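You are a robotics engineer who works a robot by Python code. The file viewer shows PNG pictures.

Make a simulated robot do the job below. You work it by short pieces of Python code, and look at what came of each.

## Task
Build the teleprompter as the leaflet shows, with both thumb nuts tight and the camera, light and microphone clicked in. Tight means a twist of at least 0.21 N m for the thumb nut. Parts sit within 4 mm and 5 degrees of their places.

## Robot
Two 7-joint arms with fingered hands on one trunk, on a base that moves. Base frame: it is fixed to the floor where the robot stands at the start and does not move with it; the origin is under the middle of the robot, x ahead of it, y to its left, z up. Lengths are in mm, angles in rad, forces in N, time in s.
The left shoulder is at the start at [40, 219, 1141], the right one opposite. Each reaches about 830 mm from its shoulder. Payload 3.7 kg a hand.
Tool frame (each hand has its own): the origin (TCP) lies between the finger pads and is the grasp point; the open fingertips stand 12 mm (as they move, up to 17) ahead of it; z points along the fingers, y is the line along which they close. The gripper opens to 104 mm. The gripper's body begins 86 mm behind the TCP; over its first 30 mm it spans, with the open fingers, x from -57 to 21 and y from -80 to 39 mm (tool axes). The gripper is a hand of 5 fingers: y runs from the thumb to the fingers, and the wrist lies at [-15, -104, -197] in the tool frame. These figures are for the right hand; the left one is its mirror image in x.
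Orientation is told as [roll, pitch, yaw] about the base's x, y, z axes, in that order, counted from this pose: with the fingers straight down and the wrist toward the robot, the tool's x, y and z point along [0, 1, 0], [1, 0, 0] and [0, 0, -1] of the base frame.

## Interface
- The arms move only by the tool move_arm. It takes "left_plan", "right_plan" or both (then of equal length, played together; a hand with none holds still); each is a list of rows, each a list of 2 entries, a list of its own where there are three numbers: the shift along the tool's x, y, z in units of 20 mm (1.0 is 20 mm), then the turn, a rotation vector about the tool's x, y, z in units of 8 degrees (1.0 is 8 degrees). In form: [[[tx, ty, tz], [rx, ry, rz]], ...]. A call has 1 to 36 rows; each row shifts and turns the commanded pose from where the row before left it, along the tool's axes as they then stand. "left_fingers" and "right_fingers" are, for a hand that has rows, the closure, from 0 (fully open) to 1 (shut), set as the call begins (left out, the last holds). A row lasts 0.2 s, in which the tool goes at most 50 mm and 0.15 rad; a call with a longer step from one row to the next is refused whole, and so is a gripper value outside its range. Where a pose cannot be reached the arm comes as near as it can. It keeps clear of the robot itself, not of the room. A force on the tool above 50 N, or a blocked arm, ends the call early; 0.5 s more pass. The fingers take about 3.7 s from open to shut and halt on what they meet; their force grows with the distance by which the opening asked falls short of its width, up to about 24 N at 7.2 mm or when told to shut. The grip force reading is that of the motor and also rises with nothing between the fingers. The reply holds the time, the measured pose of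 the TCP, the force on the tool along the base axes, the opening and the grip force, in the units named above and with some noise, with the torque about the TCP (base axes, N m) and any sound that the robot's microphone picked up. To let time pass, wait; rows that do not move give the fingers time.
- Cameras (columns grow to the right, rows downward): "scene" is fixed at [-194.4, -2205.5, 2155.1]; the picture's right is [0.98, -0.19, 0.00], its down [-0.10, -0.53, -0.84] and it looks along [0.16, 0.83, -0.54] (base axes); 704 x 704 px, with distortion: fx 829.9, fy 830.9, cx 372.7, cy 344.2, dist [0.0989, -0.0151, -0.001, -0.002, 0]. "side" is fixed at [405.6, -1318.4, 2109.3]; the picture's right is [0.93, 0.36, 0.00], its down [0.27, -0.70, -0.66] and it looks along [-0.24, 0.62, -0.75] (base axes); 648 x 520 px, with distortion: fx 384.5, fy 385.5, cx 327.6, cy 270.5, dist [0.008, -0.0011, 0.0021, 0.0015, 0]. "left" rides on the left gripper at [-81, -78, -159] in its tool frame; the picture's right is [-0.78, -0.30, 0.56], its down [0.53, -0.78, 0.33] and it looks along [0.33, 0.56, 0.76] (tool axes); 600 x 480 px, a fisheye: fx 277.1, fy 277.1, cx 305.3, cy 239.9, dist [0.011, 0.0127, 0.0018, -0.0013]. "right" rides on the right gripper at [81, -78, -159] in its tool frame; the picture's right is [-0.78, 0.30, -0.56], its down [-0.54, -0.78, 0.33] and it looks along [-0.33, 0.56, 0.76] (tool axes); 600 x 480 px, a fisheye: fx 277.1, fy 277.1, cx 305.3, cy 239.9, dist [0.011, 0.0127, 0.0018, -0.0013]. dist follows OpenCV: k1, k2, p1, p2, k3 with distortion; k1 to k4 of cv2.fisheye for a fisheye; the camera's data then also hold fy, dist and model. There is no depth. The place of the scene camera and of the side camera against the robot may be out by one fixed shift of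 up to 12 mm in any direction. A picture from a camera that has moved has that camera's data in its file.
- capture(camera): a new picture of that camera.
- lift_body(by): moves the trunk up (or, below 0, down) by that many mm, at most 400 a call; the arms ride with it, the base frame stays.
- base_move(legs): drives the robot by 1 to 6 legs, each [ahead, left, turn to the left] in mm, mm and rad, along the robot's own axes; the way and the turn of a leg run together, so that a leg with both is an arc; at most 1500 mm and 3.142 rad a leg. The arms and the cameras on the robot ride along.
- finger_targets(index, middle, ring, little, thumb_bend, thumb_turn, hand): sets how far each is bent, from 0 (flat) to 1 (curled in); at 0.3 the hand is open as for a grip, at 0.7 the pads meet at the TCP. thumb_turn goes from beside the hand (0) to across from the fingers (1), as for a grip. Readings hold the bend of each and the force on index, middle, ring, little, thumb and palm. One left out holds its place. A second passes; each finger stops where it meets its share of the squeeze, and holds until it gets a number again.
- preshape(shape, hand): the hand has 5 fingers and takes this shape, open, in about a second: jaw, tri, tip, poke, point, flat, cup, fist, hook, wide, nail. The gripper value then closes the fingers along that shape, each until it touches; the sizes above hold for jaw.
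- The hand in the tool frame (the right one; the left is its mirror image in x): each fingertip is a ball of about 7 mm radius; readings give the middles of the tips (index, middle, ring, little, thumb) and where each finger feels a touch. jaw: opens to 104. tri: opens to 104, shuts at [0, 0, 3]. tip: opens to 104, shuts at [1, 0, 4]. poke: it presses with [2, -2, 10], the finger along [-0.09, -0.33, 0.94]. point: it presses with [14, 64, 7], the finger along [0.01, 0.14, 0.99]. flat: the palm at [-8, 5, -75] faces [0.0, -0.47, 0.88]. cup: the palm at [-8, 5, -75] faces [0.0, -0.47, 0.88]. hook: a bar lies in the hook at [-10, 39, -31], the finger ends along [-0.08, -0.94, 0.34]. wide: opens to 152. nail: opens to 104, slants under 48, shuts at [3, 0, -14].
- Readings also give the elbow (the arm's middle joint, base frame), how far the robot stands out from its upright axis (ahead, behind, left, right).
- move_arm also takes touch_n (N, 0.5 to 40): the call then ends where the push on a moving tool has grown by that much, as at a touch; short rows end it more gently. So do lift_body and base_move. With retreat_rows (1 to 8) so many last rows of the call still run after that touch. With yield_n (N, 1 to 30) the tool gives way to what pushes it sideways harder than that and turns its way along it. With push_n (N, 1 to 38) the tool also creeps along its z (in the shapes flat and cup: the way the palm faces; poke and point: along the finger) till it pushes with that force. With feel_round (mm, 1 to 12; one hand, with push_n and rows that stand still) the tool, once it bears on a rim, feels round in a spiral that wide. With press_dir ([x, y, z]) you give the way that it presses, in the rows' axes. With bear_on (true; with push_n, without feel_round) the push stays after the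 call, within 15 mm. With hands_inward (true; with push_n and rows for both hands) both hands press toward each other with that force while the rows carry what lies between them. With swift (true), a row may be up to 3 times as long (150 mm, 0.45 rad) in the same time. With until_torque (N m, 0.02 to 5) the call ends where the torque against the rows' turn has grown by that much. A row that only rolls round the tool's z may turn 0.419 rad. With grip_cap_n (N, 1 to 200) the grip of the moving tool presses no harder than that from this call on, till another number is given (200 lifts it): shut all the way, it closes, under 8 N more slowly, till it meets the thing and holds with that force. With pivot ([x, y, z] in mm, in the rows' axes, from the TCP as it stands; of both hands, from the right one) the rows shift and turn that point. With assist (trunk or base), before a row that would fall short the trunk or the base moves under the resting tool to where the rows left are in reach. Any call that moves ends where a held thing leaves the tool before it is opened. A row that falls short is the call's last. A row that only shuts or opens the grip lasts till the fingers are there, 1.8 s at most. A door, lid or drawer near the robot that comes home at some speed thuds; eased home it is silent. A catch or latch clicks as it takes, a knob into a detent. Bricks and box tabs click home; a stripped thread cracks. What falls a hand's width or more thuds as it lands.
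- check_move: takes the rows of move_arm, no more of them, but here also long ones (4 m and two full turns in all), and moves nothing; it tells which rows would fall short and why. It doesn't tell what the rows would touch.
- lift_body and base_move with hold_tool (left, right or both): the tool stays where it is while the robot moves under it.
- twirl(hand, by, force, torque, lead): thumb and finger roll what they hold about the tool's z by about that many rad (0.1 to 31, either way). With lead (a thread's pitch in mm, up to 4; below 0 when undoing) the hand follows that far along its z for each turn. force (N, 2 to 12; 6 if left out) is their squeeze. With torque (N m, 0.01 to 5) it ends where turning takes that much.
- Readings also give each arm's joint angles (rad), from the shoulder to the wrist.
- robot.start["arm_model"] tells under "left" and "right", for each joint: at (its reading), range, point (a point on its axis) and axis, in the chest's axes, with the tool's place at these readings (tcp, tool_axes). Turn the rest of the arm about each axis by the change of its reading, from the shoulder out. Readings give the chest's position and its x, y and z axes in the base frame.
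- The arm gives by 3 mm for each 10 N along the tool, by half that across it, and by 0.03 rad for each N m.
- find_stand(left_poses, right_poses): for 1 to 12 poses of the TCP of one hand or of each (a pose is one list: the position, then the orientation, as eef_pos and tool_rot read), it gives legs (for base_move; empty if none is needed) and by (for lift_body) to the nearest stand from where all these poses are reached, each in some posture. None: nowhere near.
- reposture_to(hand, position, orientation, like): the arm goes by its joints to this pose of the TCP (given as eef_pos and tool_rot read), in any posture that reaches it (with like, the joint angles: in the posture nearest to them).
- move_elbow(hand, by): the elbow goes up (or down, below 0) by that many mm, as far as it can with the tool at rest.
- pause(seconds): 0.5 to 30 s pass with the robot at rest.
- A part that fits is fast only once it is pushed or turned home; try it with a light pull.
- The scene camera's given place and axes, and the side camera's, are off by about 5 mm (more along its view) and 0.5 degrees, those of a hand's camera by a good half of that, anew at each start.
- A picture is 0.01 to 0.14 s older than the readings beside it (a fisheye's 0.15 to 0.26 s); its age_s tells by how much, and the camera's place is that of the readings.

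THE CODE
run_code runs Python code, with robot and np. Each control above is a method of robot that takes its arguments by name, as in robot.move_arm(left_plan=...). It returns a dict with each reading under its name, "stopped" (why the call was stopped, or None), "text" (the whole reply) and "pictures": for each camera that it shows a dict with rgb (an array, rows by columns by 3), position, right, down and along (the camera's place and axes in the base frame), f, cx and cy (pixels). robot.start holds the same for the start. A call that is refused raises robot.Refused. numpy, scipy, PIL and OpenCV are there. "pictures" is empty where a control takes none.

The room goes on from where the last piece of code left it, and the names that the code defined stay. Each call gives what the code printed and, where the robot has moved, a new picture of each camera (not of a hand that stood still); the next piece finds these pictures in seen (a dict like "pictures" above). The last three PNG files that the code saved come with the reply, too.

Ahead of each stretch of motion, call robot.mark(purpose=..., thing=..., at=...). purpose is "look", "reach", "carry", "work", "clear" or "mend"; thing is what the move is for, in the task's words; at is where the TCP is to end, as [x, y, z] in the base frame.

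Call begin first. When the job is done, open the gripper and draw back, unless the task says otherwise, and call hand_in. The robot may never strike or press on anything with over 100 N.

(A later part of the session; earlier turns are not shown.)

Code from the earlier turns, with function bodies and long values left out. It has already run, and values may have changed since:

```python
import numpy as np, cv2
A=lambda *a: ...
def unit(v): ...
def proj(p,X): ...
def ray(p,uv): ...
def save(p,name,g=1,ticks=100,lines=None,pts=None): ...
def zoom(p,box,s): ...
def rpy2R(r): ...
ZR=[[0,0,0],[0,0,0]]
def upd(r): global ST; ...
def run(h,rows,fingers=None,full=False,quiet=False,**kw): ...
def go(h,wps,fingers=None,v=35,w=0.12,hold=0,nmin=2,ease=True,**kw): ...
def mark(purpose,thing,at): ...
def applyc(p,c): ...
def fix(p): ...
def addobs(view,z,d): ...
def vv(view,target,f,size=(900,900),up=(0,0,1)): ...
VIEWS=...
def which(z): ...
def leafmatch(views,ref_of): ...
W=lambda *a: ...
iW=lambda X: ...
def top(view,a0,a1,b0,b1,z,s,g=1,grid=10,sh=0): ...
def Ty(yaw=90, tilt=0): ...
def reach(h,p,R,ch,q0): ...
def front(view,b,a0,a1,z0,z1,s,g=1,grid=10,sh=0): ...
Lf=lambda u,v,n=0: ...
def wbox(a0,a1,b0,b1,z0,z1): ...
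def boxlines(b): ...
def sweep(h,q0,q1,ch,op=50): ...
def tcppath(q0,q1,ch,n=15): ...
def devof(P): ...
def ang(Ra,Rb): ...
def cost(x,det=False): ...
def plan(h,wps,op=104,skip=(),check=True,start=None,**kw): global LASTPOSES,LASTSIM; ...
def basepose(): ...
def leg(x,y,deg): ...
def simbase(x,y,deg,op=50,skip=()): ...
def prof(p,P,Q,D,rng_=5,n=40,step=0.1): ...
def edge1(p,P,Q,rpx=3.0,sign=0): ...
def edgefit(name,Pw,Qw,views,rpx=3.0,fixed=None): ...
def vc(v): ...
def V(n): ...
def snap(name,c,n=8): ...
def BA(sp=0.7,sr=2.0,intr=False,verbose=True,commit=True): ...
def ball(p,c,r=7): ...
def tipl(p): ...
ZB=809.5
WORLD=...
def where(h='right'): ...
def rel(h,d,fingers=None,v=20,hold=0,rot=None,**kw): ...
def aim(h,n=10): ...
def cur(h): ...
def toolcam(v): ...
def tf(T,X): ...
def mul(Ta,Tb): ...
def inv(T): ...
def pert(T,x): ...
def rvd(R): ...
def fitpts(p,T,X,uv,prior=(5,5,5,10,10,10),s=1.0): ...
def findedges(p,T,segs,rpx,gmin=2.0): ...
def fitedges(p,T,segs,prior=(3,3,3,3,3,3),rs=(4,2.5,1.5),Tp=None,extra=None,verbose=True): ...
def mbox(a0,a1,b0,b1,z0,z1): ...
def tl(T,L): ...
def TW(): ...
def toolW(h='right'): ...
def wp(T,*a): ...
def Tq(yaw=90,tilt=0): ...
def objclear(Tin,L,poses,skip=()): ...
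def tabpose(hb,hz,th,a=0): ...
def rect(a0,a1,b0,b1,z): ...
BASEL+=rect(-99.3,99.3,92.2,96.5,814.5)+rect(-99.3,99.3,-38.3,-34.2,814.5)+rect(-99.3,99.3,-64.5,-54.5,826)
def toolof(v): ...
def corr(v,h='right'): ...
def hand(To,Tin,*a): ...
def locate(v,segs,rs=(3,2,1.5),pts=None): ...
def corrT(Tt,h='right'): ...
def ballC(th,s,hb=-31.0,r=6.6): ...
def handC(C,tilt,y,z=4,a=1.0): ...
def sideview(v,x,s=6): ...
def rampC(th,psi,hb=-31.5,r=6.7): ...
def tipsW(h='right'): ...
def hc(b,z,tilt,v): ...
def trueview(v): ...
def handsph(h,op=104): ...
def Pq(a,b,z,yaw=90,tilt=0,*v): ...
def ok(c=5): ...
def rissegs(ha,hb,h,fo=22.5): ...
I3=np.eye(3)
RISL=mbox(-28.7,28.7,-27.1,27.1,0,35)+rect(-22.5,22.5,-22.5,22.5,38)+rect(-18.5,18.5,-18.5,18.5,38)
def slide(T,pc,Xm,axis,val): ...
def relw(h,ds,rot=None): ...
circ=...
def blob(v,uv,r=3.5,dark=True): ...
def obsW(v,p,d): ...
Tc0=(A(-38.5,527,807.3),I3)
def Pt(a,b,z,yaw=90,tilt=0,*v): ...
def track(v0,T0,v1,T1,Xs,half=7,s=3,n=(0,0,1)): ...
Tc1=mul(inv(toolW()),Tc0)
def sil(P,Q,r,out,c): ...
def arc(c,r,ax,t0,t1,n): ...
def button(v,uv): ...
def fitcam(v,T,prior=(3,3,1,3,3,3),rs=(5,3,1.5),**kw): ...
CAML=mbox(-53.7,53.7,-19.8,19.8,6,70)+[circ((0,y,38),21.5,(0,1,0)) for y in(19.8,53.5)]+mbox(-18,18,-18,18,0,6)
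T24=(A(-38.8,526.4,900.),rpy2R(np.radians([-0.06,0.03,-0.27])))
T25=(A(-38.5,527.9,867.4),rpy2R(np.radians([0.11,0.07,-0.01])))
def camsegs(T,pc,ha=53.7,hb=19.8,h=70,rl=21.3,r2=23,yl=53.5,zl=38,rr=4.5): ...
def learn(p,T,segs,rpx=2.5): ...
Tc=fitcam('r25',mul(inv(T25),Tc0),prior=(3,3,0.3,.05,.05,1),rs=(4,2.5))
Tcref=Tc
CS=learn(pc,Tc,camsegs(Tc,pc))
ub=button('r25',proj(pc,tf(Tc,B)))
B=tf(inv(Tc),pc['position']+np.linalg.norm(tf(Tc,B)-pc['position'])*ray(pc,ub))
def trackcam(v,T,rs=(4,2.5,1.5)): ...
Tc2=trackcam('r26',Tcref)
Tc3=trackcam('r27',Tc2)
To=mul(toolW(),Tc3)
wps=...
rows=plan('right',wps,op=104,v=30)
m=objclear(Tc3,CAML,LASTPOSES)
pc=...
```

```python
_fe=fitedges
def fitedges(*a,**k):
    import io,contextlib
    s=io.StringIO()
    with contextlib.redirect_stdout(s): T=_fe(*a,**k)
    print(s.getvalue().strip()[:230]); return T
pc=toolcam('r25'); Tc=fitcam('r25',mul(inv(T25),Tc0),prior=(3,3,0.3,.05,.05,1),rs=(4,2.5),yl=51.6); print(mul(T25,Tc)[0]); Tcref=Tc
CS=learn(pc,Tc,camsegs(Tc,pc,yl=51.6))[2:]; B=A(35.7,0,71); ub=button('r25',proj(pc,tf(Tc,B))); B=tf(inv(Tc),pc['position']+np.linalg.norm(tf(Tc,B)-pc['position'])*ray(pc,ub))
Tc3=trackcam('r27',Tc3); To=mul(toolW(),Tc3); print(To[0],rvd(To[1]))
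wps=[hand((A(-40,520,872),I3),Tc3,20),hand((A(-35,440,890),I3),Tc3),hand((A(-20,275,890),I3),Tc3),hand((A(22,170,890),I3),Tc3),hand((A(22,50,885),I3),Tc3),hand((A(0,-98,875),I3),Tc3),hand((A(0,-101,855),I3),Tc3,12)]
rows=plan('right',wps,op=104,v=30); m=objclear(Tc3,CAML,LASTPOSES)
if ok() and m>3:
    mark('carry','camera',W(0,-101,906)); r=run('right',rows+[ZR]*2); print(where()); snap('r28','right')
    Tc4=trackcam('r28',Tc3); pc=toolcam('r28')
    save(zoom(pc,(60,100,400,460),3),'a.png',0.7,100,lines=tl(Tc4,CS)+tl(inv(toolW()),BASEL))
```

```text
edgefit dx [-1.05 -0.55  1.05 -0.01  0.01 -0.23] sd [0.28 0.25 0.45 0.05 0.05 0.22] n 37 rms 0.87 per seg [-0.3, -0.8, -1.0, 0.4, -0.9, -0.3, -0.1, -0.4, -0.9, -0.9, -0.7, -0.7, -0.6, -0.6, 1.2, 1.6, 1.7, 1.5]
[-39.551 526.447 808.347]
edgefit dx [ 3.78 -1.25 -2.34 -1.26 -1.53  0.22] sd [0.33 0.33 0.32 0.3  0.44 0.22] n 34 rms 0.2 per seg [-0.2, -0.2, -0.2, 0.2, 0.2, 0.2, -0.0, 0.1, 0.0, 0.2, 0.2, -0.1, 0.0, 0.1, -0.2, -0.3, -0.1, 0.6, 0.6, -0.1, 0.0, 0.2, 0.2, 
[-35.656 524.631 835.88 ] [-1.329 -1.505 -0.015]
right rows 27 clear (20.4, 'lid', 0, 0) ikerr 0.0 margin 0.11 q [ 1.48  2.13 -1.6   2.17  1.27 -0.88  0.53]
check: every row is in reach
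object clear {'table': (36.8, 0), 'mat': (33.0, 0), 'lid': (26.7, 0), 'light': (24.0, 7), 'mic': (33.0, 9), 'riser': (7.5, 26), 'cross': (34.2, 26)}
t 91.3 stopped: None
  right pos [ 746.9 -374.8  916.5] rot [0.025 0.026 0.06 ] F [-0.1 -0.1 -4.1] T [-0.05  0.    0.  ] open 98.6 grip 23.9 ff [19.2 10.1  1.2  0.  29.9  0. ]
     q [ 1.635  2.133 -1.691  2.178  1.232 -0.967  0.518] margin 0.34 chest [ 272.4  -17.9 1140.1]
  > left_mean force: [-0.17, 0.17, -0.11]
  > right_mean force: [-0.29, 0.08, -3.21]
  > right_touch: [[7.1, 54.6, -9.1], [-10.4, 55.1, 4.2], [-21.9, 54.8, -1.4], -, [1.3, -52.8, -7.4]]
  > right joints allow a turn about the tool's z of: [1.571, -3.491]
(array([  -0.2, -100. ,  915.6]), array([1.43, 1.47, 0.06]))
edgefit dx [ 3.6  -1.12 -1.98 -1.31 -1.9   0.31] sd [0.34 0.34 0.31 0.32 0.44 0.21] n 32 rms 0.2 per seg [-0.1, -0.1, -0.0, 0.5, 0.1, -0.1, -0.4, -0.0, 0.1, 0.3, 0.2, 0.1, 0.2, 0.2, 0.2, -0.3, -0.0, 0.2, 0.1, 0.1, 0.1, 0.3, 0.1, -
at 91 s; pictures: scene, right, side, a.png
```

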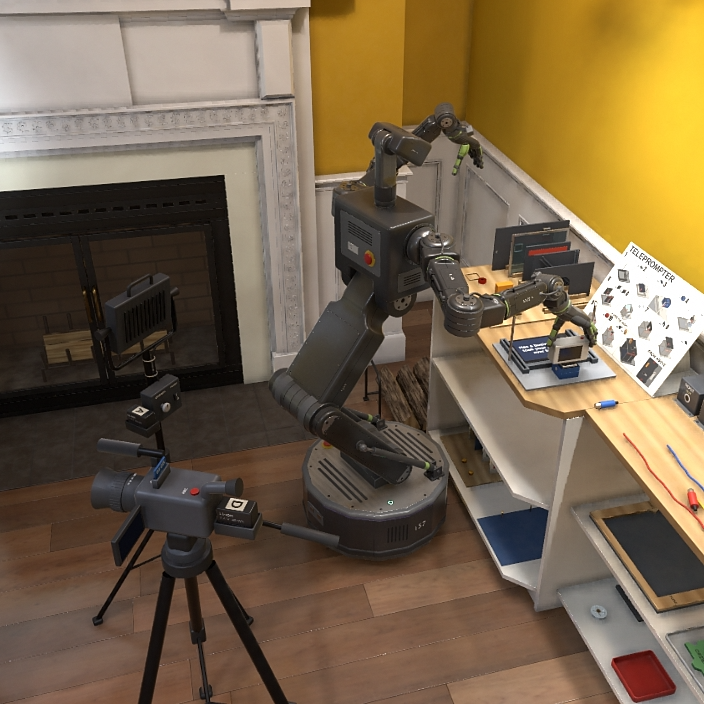

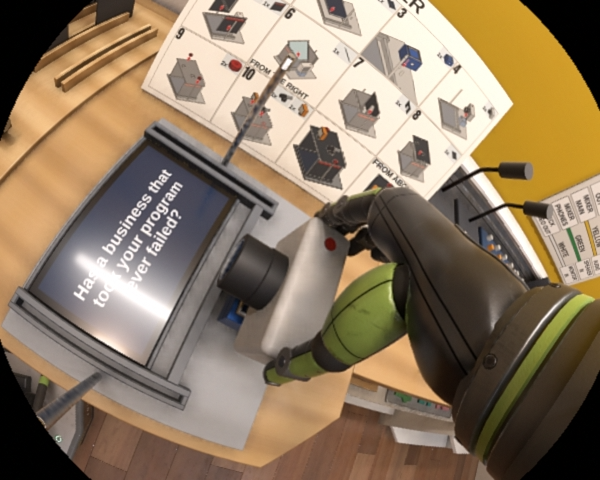

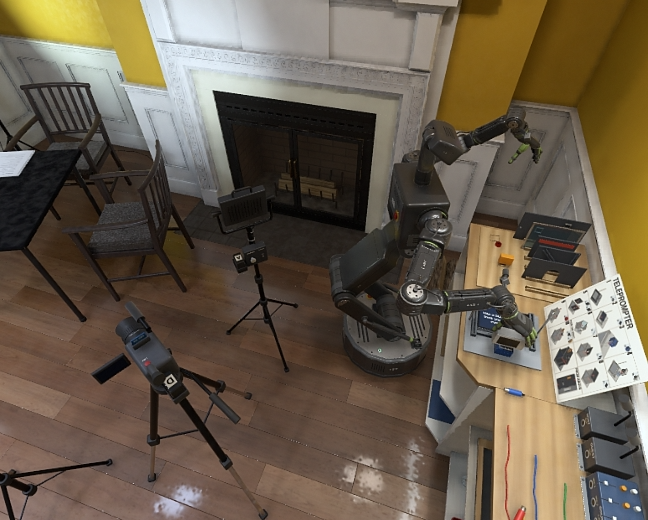

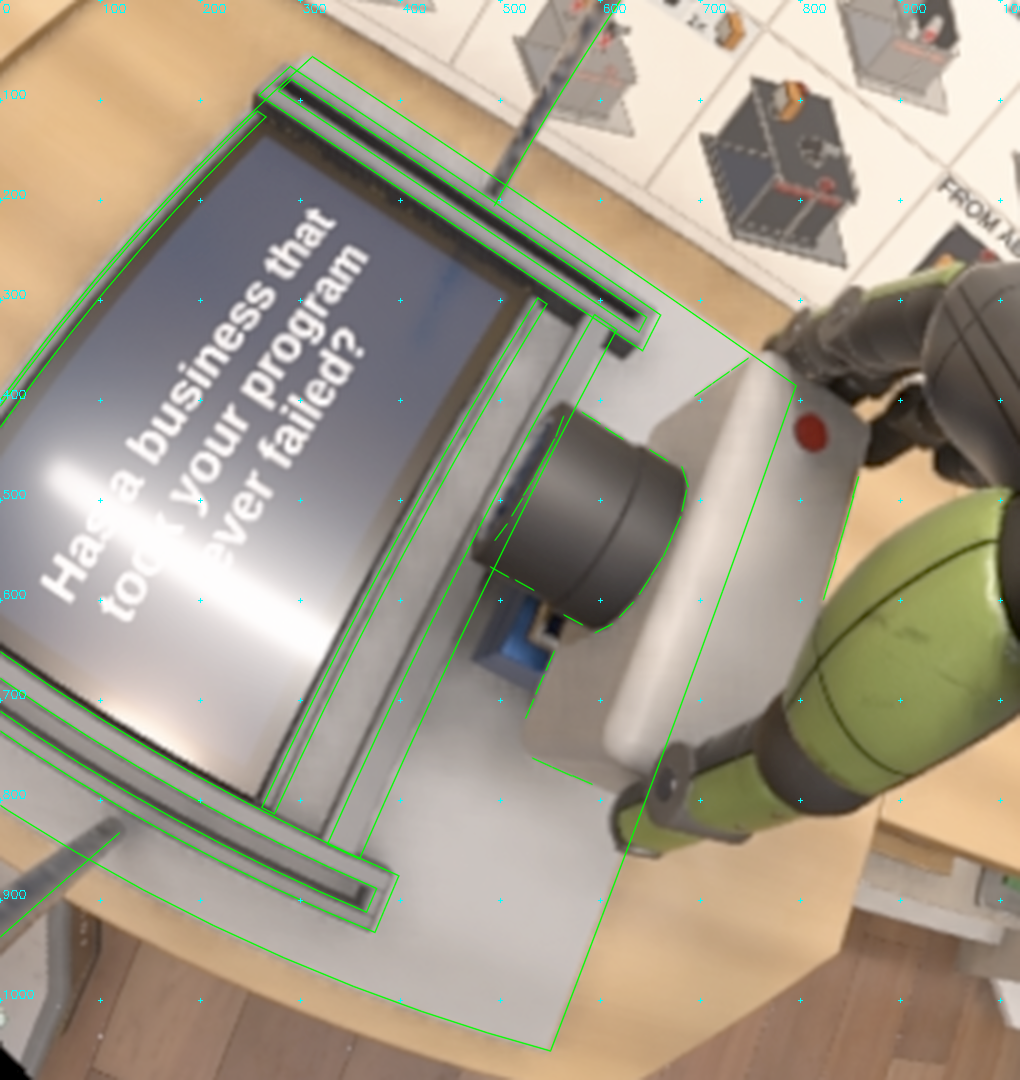

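```python
bs5=[((-139.3,-145,ZB),(-139.3,-15,ZB)),((-135,-148.6,ZB),(-85,-148.6,ZB)),((-117.8,-75,824),(-117.8,90,824),'d'),((139.3,-125,ZB),(139.3,-85,ZB)),((139.3,20,ZB),(139.3,95,ZB)),((-116,-77.1,824),(-101,-77.1,824),'d'),((-90,-64.4,825),(-30,-64.4,825),'d'),((99.3,-75,824),(99.3,-66,824))]
Tt=locate('r28',bs5,rs=(3,2,1.5)); print(Tt[0]-toolW()[0])
To=mul(Tt,Tc4); print(To[0],rvd(To[1]),tf(To,(0,0,70)))
Tc5=fitedges(pc,Tc4,camsegs(Tc4,pc)[:14],prior=(3,3,1,1,1,1),rs=(3,1.5)); To2=mul(Tt,Tc5); print(To2[0],rvd(To2[1]),tf(To2,(0,0,70)))
Tris=(A(0,-101,ZB),I3)
save(zoom(pc,(200,205,360,375),6),'a.png',0.7,0,lines=tl(mul(inv(Tt),Tris),RISL)+tl(Tc4,CAML[-6:]))
snap('s3','scene',6); snap('d3','side',6)
SCR=[[(-40,-20,16.2),(29.4,-20,16.2),(29.4,-20,59.5),(-40,-20,59.5),(-40,-20,16.2)]]
Lw=tl(mul(TW(),To),CAML[:6]+SCR)+tl(mul(TW(),Tris),RISL[:6])
save(zoom(V('s3'),(538,325,598,390),14),'b.png',0.8,0,lines=Lw)
save(zoom(V('d3'),(482,322,528,366),18),'c.png',0.8,0,lines=Lw)
```

```text
edgefit dx [ 2.26 -0.36 -1.15 -0.13 -0.12 -0.1 ] sd [0.3  0.41 0.3  0.16 0.14 0.06] n 77 rms 0.16 per seg [-0.0, -0.1, 0.0, -0.2, 0.0, 0.1, -0.0, 0.3]
[ 0.321 -2.233 -1.224]
[   1.049 -103.339  853.226] [ 0.114 -0.351  0.026] [   0.62  -103.479  923.224]
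edgefit dx [-1.06 -0.53 -1.07  0.49  2.41 -0.02] sd [0.37 0.29 0.52 0.35 0.57 0.18] n 30 rms 0.39 per seg [-0.1, -0.1, -0.1, 0.4, -1.0, 0.3, -0.2, 0.0, -0.2, 0.1, -0.0, -0.8, 0.1, -0.0]
[  -0.    -103.869  852.148] [0.604 2.06  0.007] [   2.516 -104.606  922.099]
at 91 s; pictures: a.png, b.png, c.png
```

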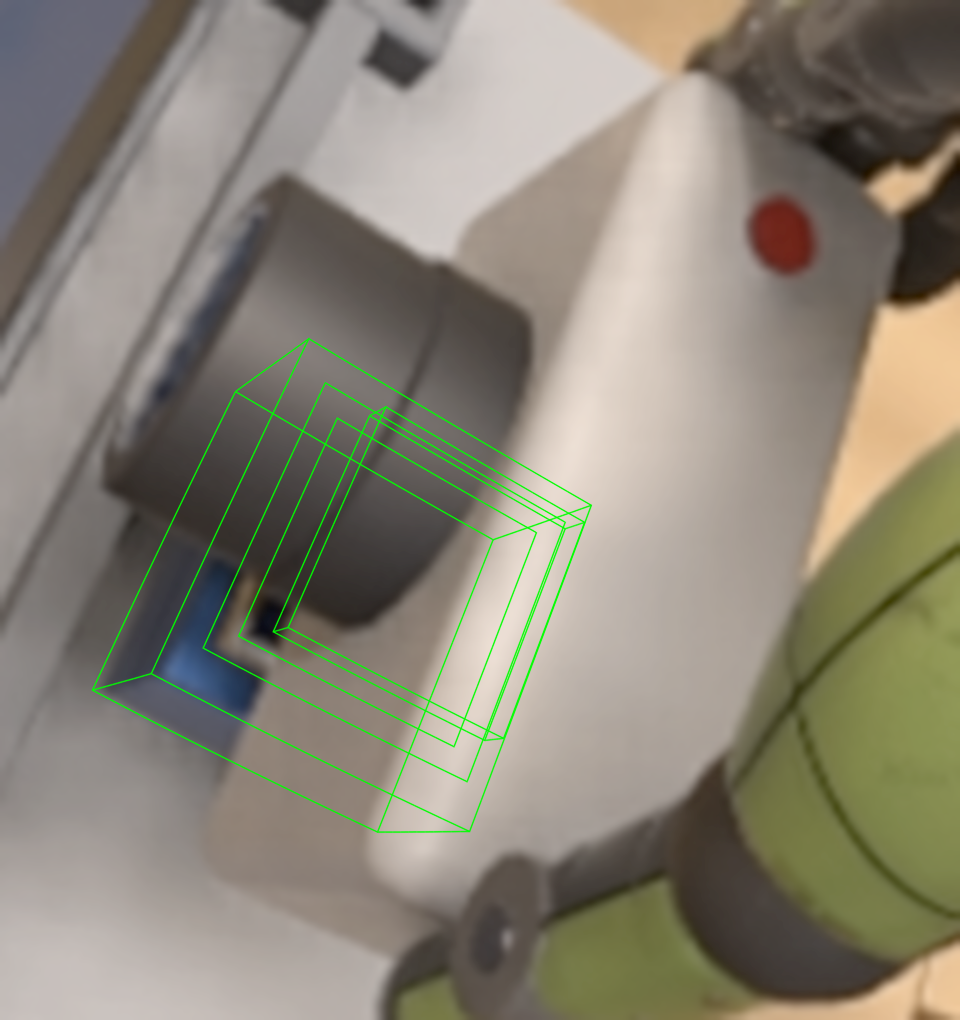

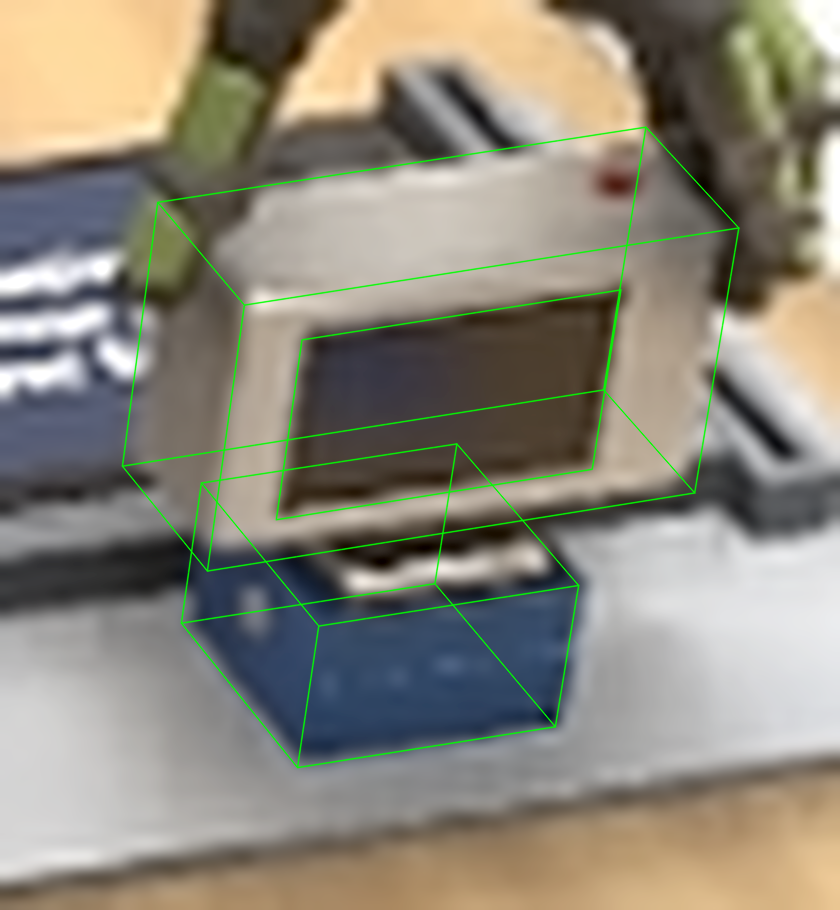

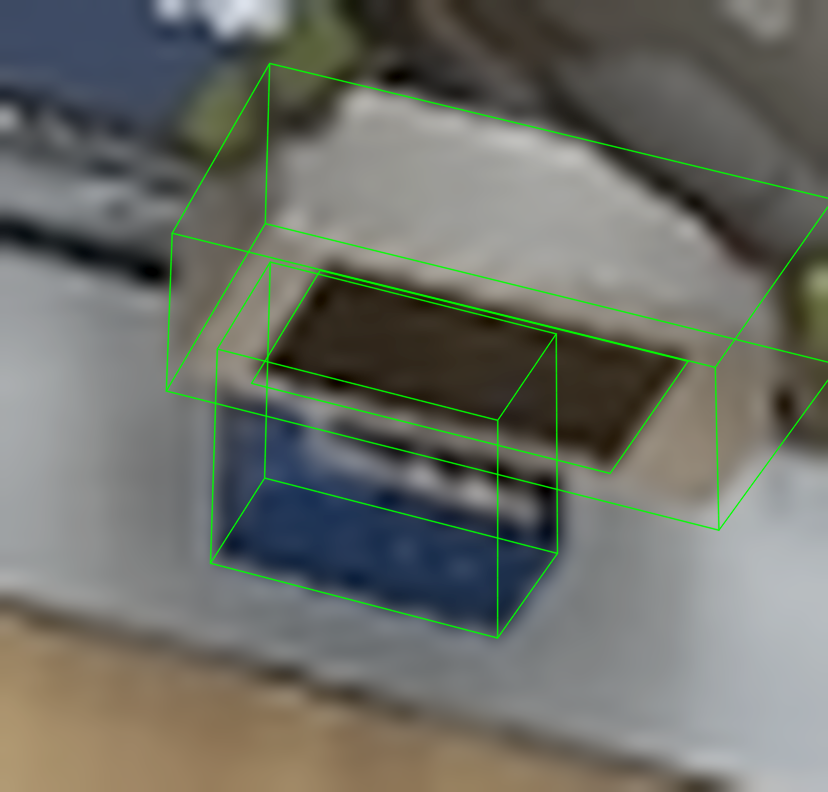

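```python
r=go('right',relw('right',[(-0.6,1.7,-1.5,3),(-0.6,1.7,-13,2)]),touch_n=5); print(where())
snap('r29','right'); Tc4=trackcam('r29',Tc4); pc=toolcam('r29')
Tt=locate('r29',bs5,rs=(4,2,1.5)); To=mul(Tt,Tc4); print(Tt[0],To[0],rvd(To[1]),tf(To,(0,0,70)))
save(zoom(pc,(200,205,360,375),6),'a.png',0.7,0,lines=tl(mul(inv(Tt),Tris),RISL)+tl(Tc4,CAML[-6:]))
```

```text
t 93.2 stopped: stopped in row 7 (right hand): the force on the tool changed by as much as was asked; the commanded pose now lies on the row's line, as far along as the tool got
  right pos [ 746.3 -372.2  909.3] rot [0.024 0.021 0.062] F [ 2.  -0.1 -2.7] T [ 0.05 -0.14 -0.01] open 98.6 grip 23.9 ff [19.4 10.1  1.4  0.  28.2  0. ]
     q [ 1.627  2.135 -1.716  2.185  1.206 -0.941  0.538] margin 0.33 chest [ 272.5  -18.  1140.1]
  > right_touch: [[6.5, 54.2, -8.6], [-10.3, 55.0, 4.0], [-22.3, 53.3, -0.9], -, [1.0, -53.1, -6.6]]
  > right joints allow a turn about the tool's z of: [1.745, -3.491]
  > heard: snap
  > stopped in row 7 (right hand): the force on the tool changed by as much as was asked; the commanded pose now lies on the row's line, as far along as the tool got
(array([ -0.9, -98.2, 909.3]), array([1.39, 1.25, 0.11]))
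edgefit dx [ 3.48 -1.37 -1.89 -1.4  -1.78  0.36] sd [0.38 0.34 0.32 0.32 0.47 0.21] n 31 rms 0.17 per seg [-0.1, -0.1, 0.0, 0.2, 0.1, -0.3, -0.2, 0.0, 0.2, 0.2, 0.2, 0.3, 0.3, 0.1, -0.3, 0.0, -0.1, 0.3, 0.0, 0.2, 0.3, 0.1, 0.0, -0
edgefit dx [ 1.21  0.2  -2.09 -0.13 -0.13 -0.16] sd [0.29 0.39 0.29 0.16 0.14 0.06] n 78 rms 0.16 per seg [-0.0, -0.1, 0.0, -0.1, 0.0, 0.2, 0.0, 0.1]
[ -1.15  -99.332 907.161] [  -0.133 -100.671  846.127] [-0.003 -0.442  0.069] [  -0.673 -100.668  916.125]
at 93 s; pictures: scene, right, side, a.png
```

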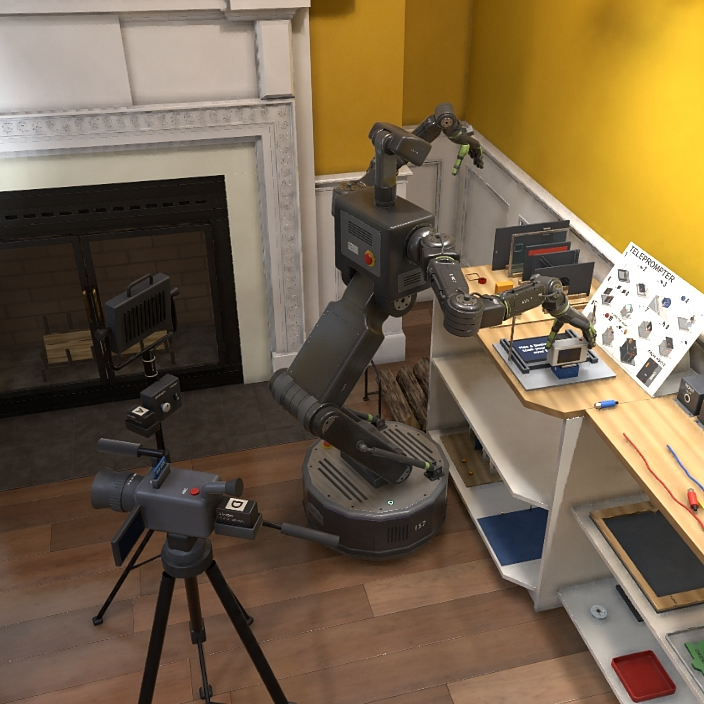

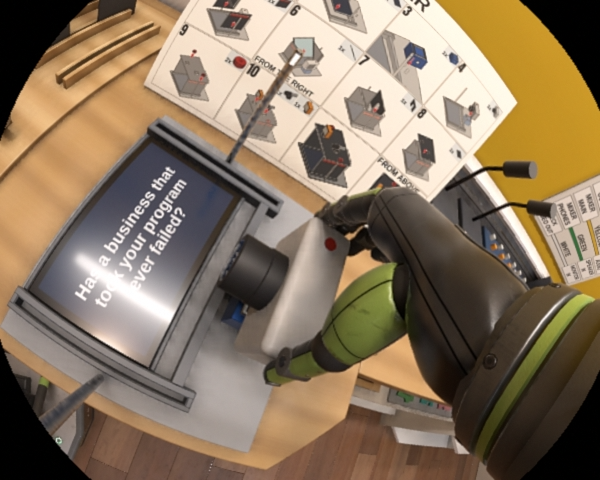

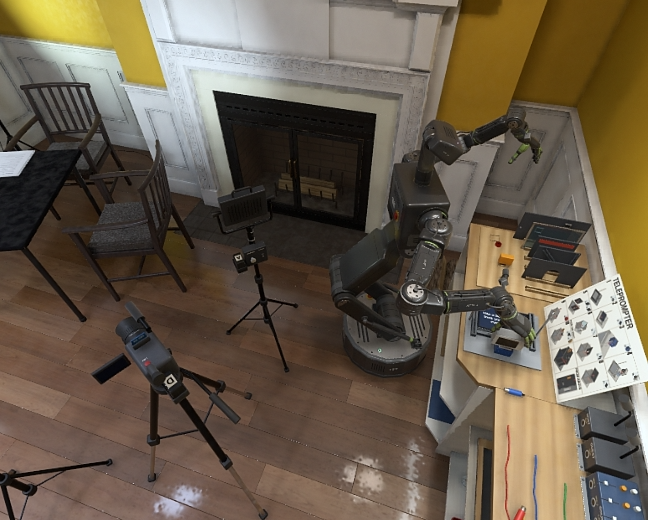

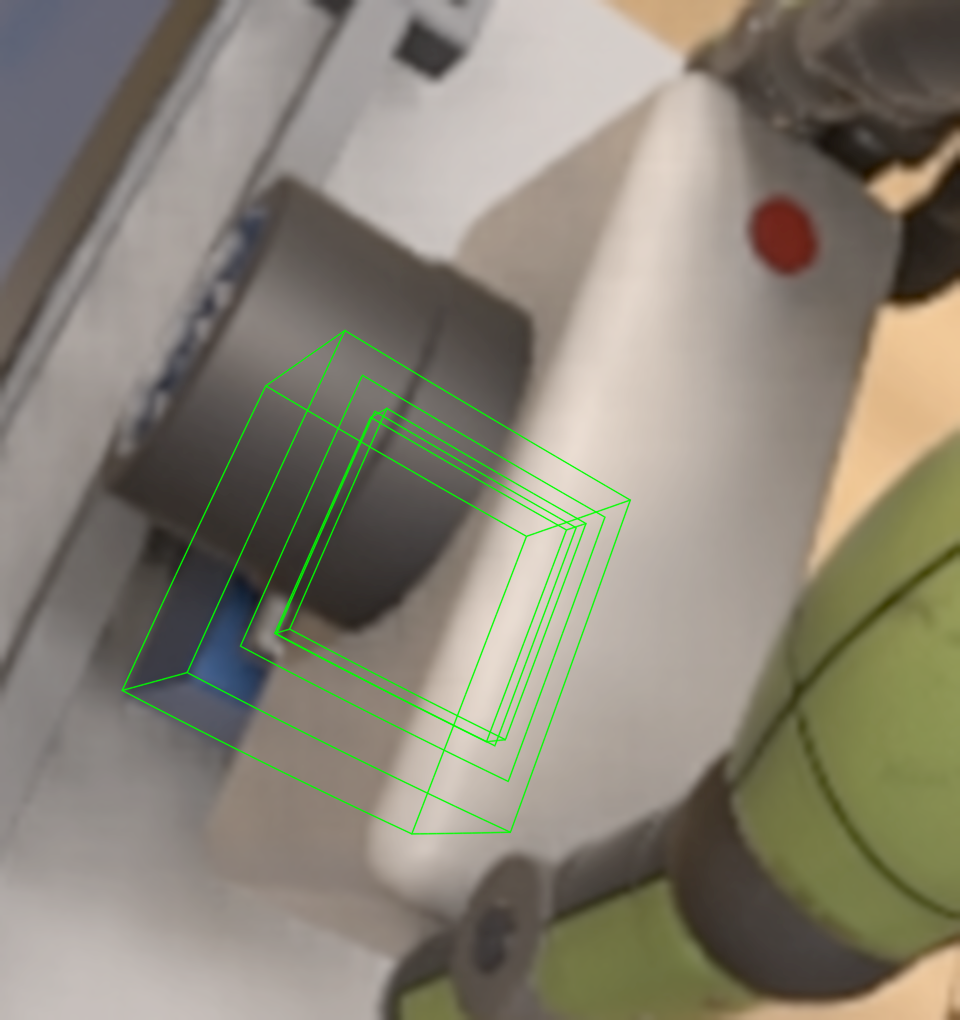

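```python
mark('work','camera',W(-1,-98,908))
z0=where()[0][2]
r=rel('right',(0,0,-5.5),v=3,hold=3); print(where())
r=rel('right',(0,0,z0+2.5-where()[0][2]),v=4,hold=4); print(where())
snap('r30','right'); Tc4=trackcam('r30',Tc4); Tt=locate('r30',bs5,rs=(4,2,1.5)); To=mul(Tt,Tc4); print(Tt[0],To[0],rvd(To[1]))
```

```text
t 94.7 stopped: None
  right pos [ 746.5 -372.   908.8] rot [0.024 0.019 0.062] F [-1.2 -2.3  6.2] T [-0.01 -0.06 -0.04] open 98.7 grip 24.3 ff [19.5  9.6  1.7  0.  31.5  0.1]
     q [ 1.625  2.131 -1.721  2.182  1.201 -0.934  0.543] margin 0.33 chest [ 270.8  -19.1 1140.8]
  > left_mean force: [0.28, 0.3, -0.23]
  > right_mean force: [-1.39, -2.52, 6.44]
  > right_touch: [[7.6, 54.5, -8.8], [-10.8, 55.0, 3.2], [-21.6, 53.9, -1.2], -, [0.1, -52.6, -8.5]]
  > right joints allow a turn about the tool's z of: [1.745, -3.491]
(array([ -1. , -98.2, 903.9]), array([1.42, 1.14, 0.06]))
t 96.4 stopped: None
  right pos [ 745.7 -372.3  910. ] rot [0.024 0.019 0.062] F [ 1.6 -0.2 -6.7] T [-0.01 -0.16  0.  ] open 98.7 grip 23.3 ff [19.7 10.2  1.3  0.1 27.3  0. ]
     q [ 1.621  2.138 -1.71   2.192  1.204 -0.937  0.541] margin 0.32 chest [ 273.   -20.3 1139.6]
  > left_mean force: [-0.04, 0.0, -0.29]
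  > right_mean force: [2.23, -0.72, -6.03]
  > right_touch: [[7.2, 54.7, -8.8], [-11.2, 54.9, 3.9], [-22.2, 54.1, 0.4], -, [0.6, -53.1, -6.2]]
  > right joints allow a turn about the tool's z of: [1.745, -3.491]
(array([ -0.8, -98. , 911.4]), array([1.45, 1.18, 0.1 ]))
edgefit dx [ 3.8  -2.1  -2.4  -1.99 -2.12  0.51] sd [0.37 0.34 0.31 0.32 0.46 0.21] n 33 rms 0.3 per seg [-0.2, -0.1, 0.1, 1.4, -0.1, -0.1, -0.2, -0.2, 0.1, 0.2, 0.1, 0.1, 0.1, 0.2, 0.1, -0.4, -0.0, 0.0, 0.3, -0.1, 0.4, 0.4, 0.1, 
edgefit dx [ 0.45  0.35 -3.39 -0.18 -0.05 -0.12] sd [0.29 0.4  0.29 0.16 0.14 0.06] n 78 rms 0.16 per seg [-0.0, -0.1, 0.0, -0.1, -0.0, 0.2, -0.0, 0.0]
[ -1.269 -98.326 907.958] [   0.089 -100.41   846.389] [-0.614 -0.818  0.256]
at 96 s; pictures: scene, side
```

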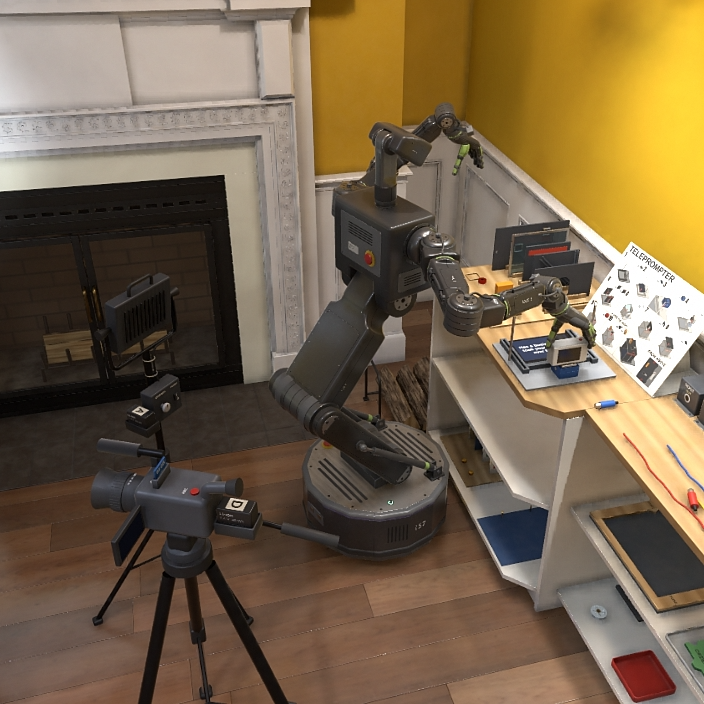

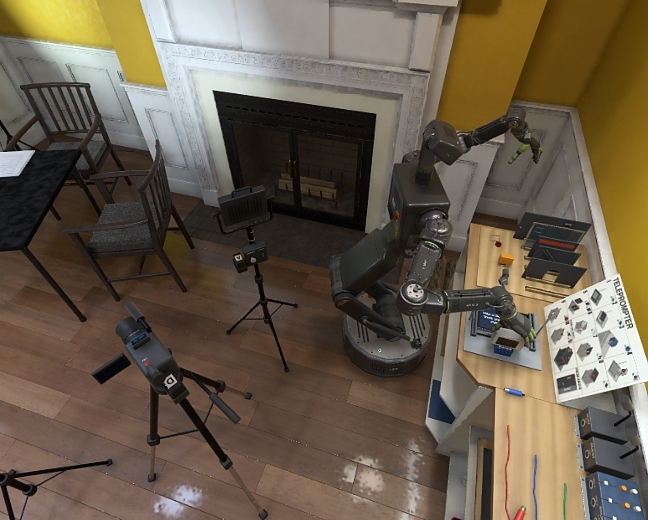

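```python
mark('clear','camera',W(5,-95,955))
r=rel('right',(0,0,-4),v=4,quiet=True)
r=run('right',[ZR]*4,0.12)
if r['right_opening']>118:
    r=rel('right',(8,5,45),v=20); print(where()); snap('r31','right')
WORLD['cam']=wbox(-54,54,-121.5,-81,847,917); WORLD['lens']=wbox(-23,23,-81,-48,860,907)
save(np.vstack([front(v,362.5,90,280,800,960,4,0.55,sh=1) for v in ['r6','r1']]),'a.png',1,0)
save(np.vstack([front('l2',433,90,280,800,960,4,0.5,sh=1),front('r8',427,90,280,800,960,4,0.55,sh=1)]),'b.png',1,0)
save(np.hstack([top(v,90,280,350,450,951,4,0.7,sh=1) for v in ['r6','l1','l2']]),'c.png',1,0)
```

```text
t 99.5 stopped: None
  right pos [ 746.7 -372.4  907.9] rot [0.025 0.025 0.061] F [ 0.3  0.1 -0.3] T [ 0.05  0.   -0.01] open 135.0 grip 0.1 ff [0.  0.1 0.  0.  0.  0. ]
     q [ 1.62   2.131 -1.716  2.183  1.206 -0.934  0.539] margin 0.33 chest [ 272.6  -18.3 1140.3]
  > left_mean force: [-0.08, 0.13, 0.01]
  > right_mean force: [0.53, -0.43, -0.28]
  > right joints allow a turn about the tool's z of: [1.745, -3.491]
t 100.8 stopped: None
  right pos [ 753.  -365.4  954.5] rot [0.025 0.025 0.061] F [-0.3 -0.2  0.6] T [ 0.    0.01 -0.03] open 135.0 grip 0.2 ff [0.1 0.  0.1 0.  0.  0.1]
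     q [ 1.642  2.098 -1.557  2.178  1.312 -1.089  0.518] margin 0.34 chest [ 271.5  -19.1 1140.2]
  > right joints allow a turn about the tool's z of: [1.396, -2.443]
(array([  6.6, -92.7, 952.8]), array([ 1.46,  1.45, -0.04]))
at 101 s; pictures: scene, right, side, a.png, b.png, c.png
```

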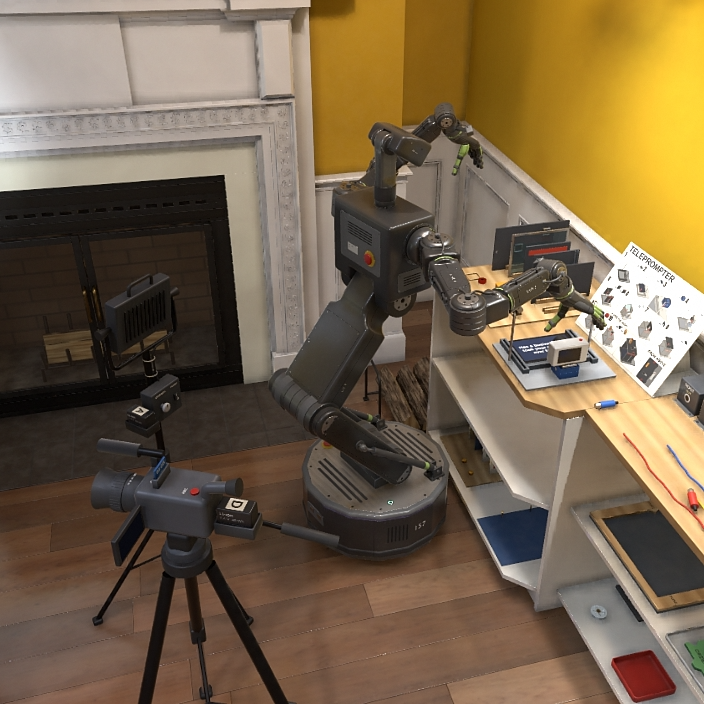

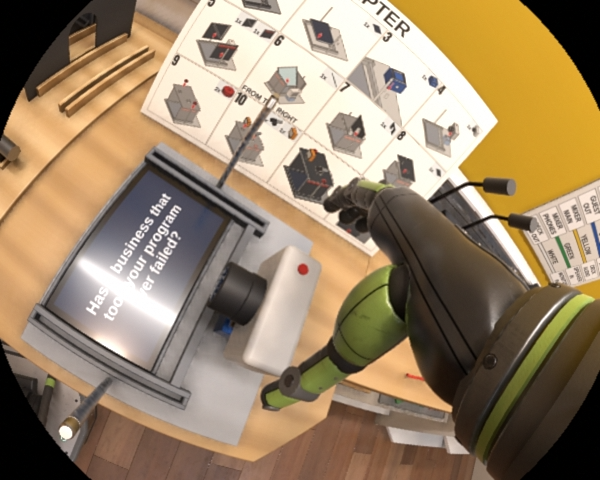

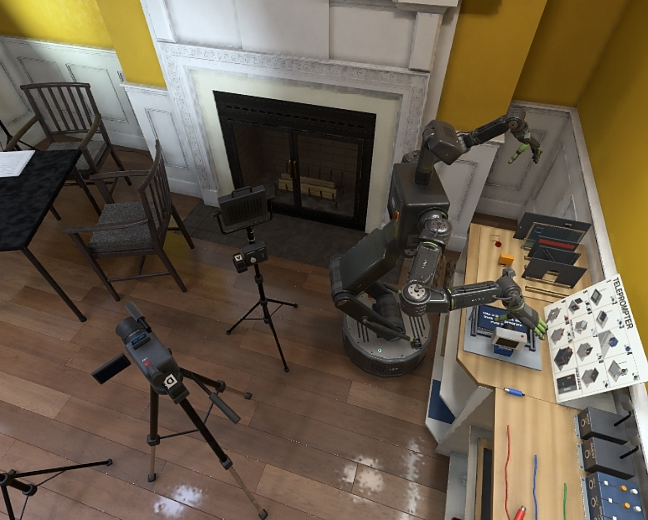

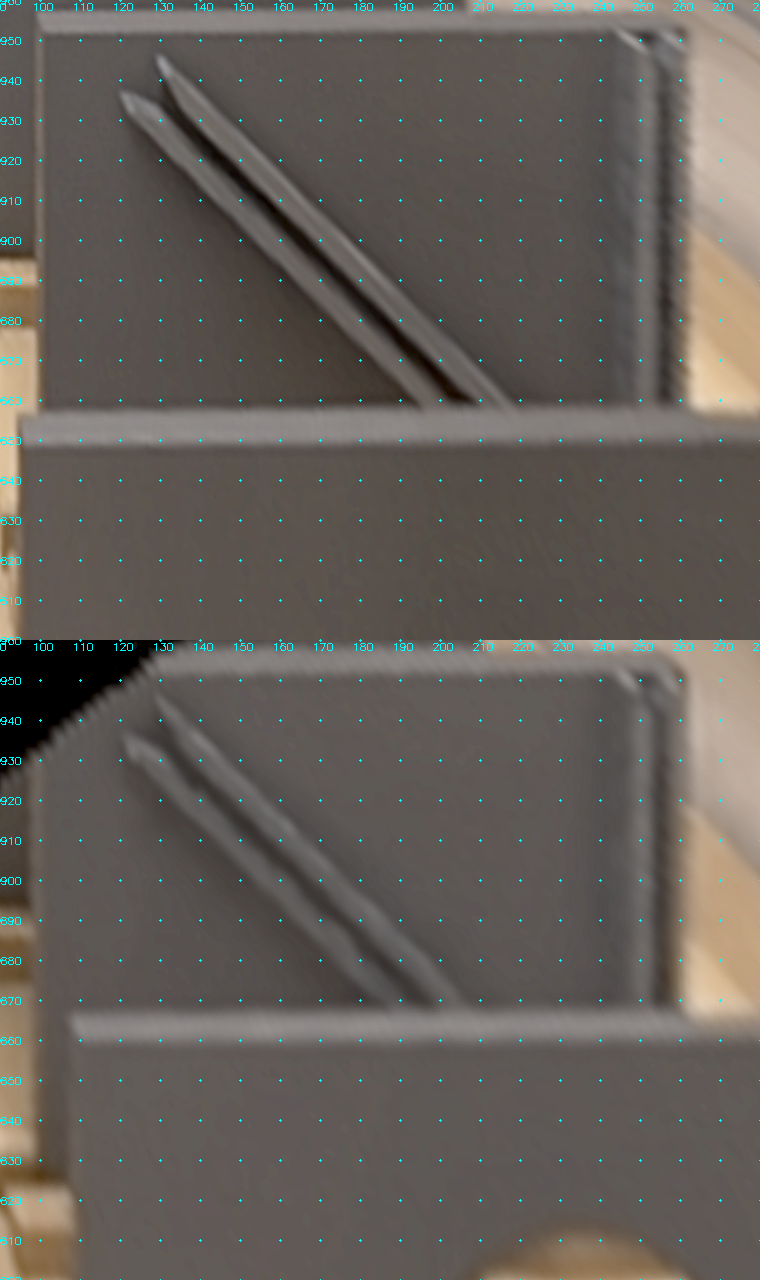

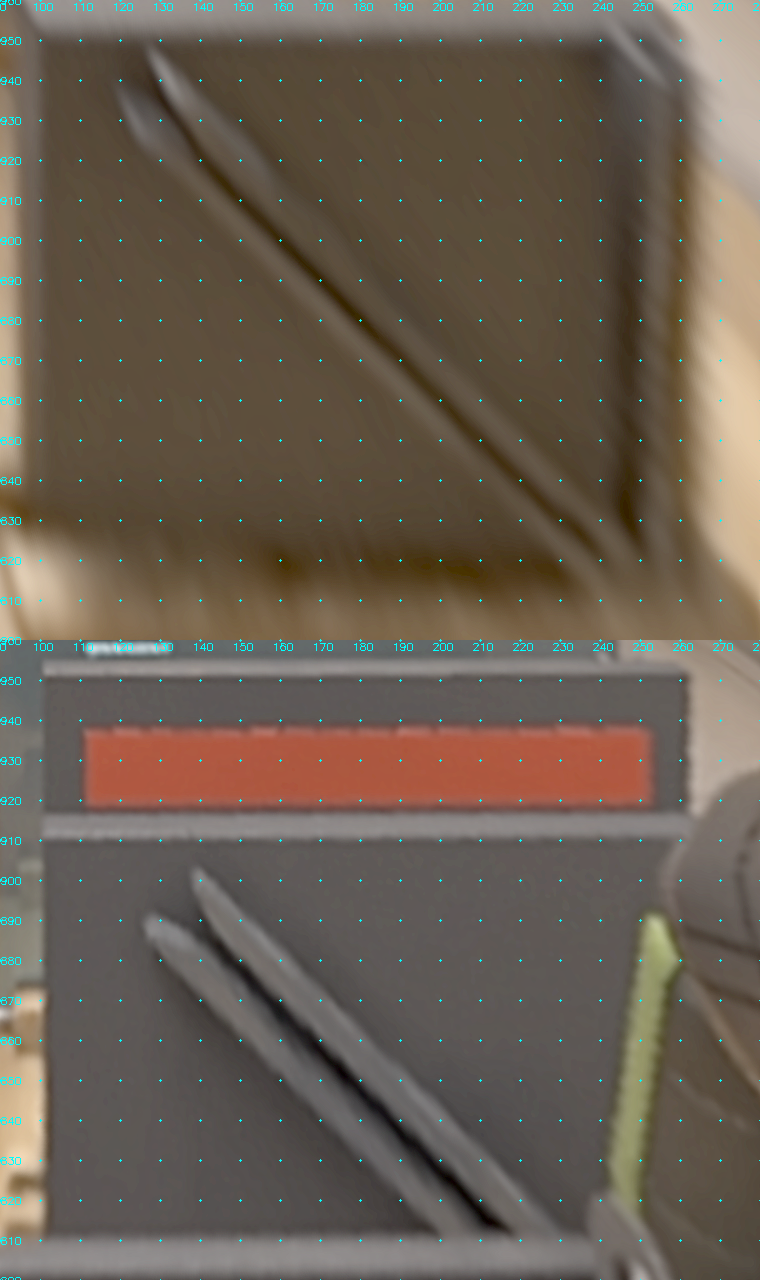

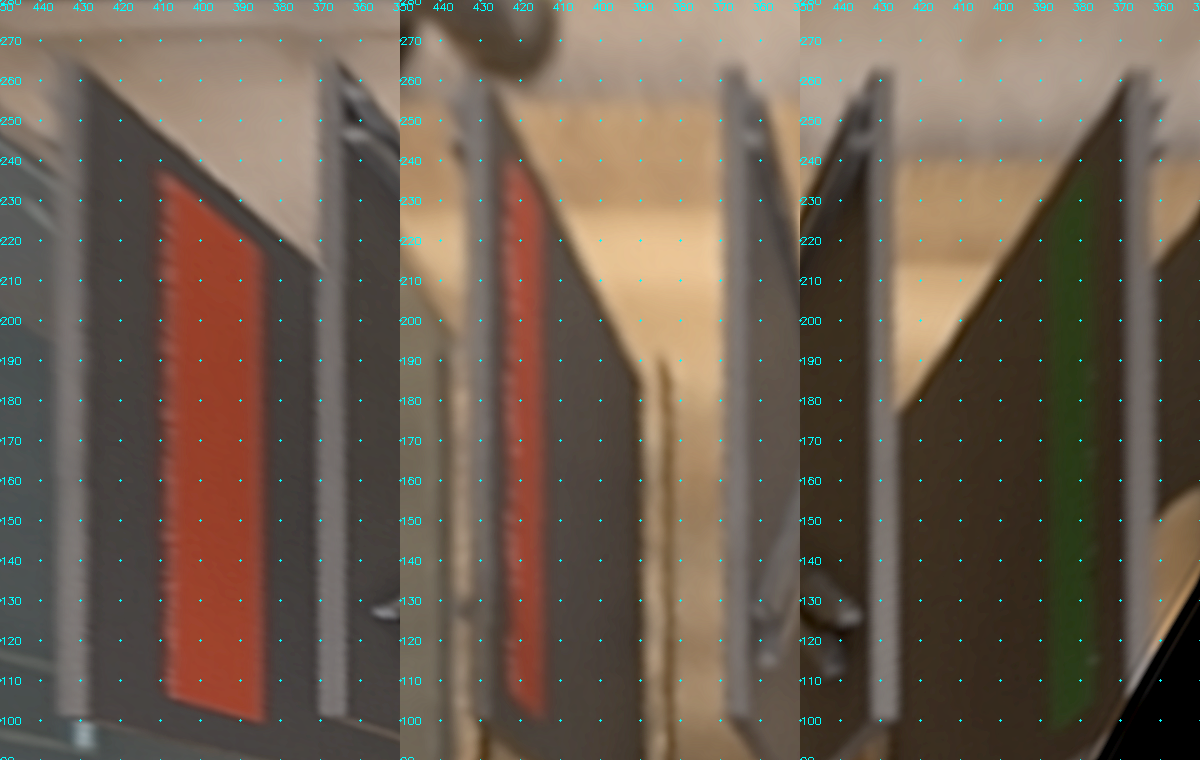

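```python
WORLD['sA']=wbox(100.5,263,358,369,807,952); WORLD['sB']=wbox(100.5,263,427,438,807,952)
mark('reach','far side wall',W(215.5,368,935))
r=upd(robot.preshape(shape='jaw',hand='right'))
wps=[Pq(35,60,1000,25),Pq(150,300,1005,80),Pq(212,367,990,90),Pq(215.5,367.5,972,90,0,15)]
rows=plan('right',wps,op=60,w=0.135)
if ok():
    r=run('right',rows,0.7,full=True); print(where()); snap('r32','right'); pc=toolcam('r32')
    WL=81.2; WH=144.7
    WALL=mbox(-WL,WL,-3,3,0,WH)
    TA0=(A(181.8,366,807.3),I3); TB0=(A(181.8,430,807.3),I3)
    save(zoom(pc,(130,120,420,400),4),'a.png',0.6,100,lines=tl(mul(inv(toolW()),TA0),WALL))
```

```text
right rows 19 clear (20.4, 'sB', 0, 18) ikerr 0.0 margin 0.27 q [ 1.51  0.35 -1.19  0.6   1.78 -1.36 -1.  ]
check: every row is in reach
t 107.3 stopped: None
  right pos [934.2 106.  971.5] rot [-0.004 -0.004  1.63 ] F [-0.3  0.7  0.4] T [0.   0.01 0.  ] open 32.5 grip 0.0 ff [0.  0.1 0.1 0.1 0.  0. ]
     q [ 1.562  0.407 -1.368  0.682  1.936 -1.299 -0.976] margin 0.65 chest [ 275.   -16.5 1139.3]
     tips [[5.4, 22.9, 4.7], [-10.5, 23.0, 3.0], [-26.7, 22.3, -0.1], [-42.5, 25.3, -12.5], [0.3, -23.9, 4.2]] bend [0.58 0.58 0.58 0.58 0.58 1.  ]
  > right joints allow a turn about the tool's z of: [2.618, -0.175]
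(array([214.9, 367.8, 972.6]), array([-0.15, -0.12, 89.89]))
at 107 s; pictures: scene, right, side, a.png
```

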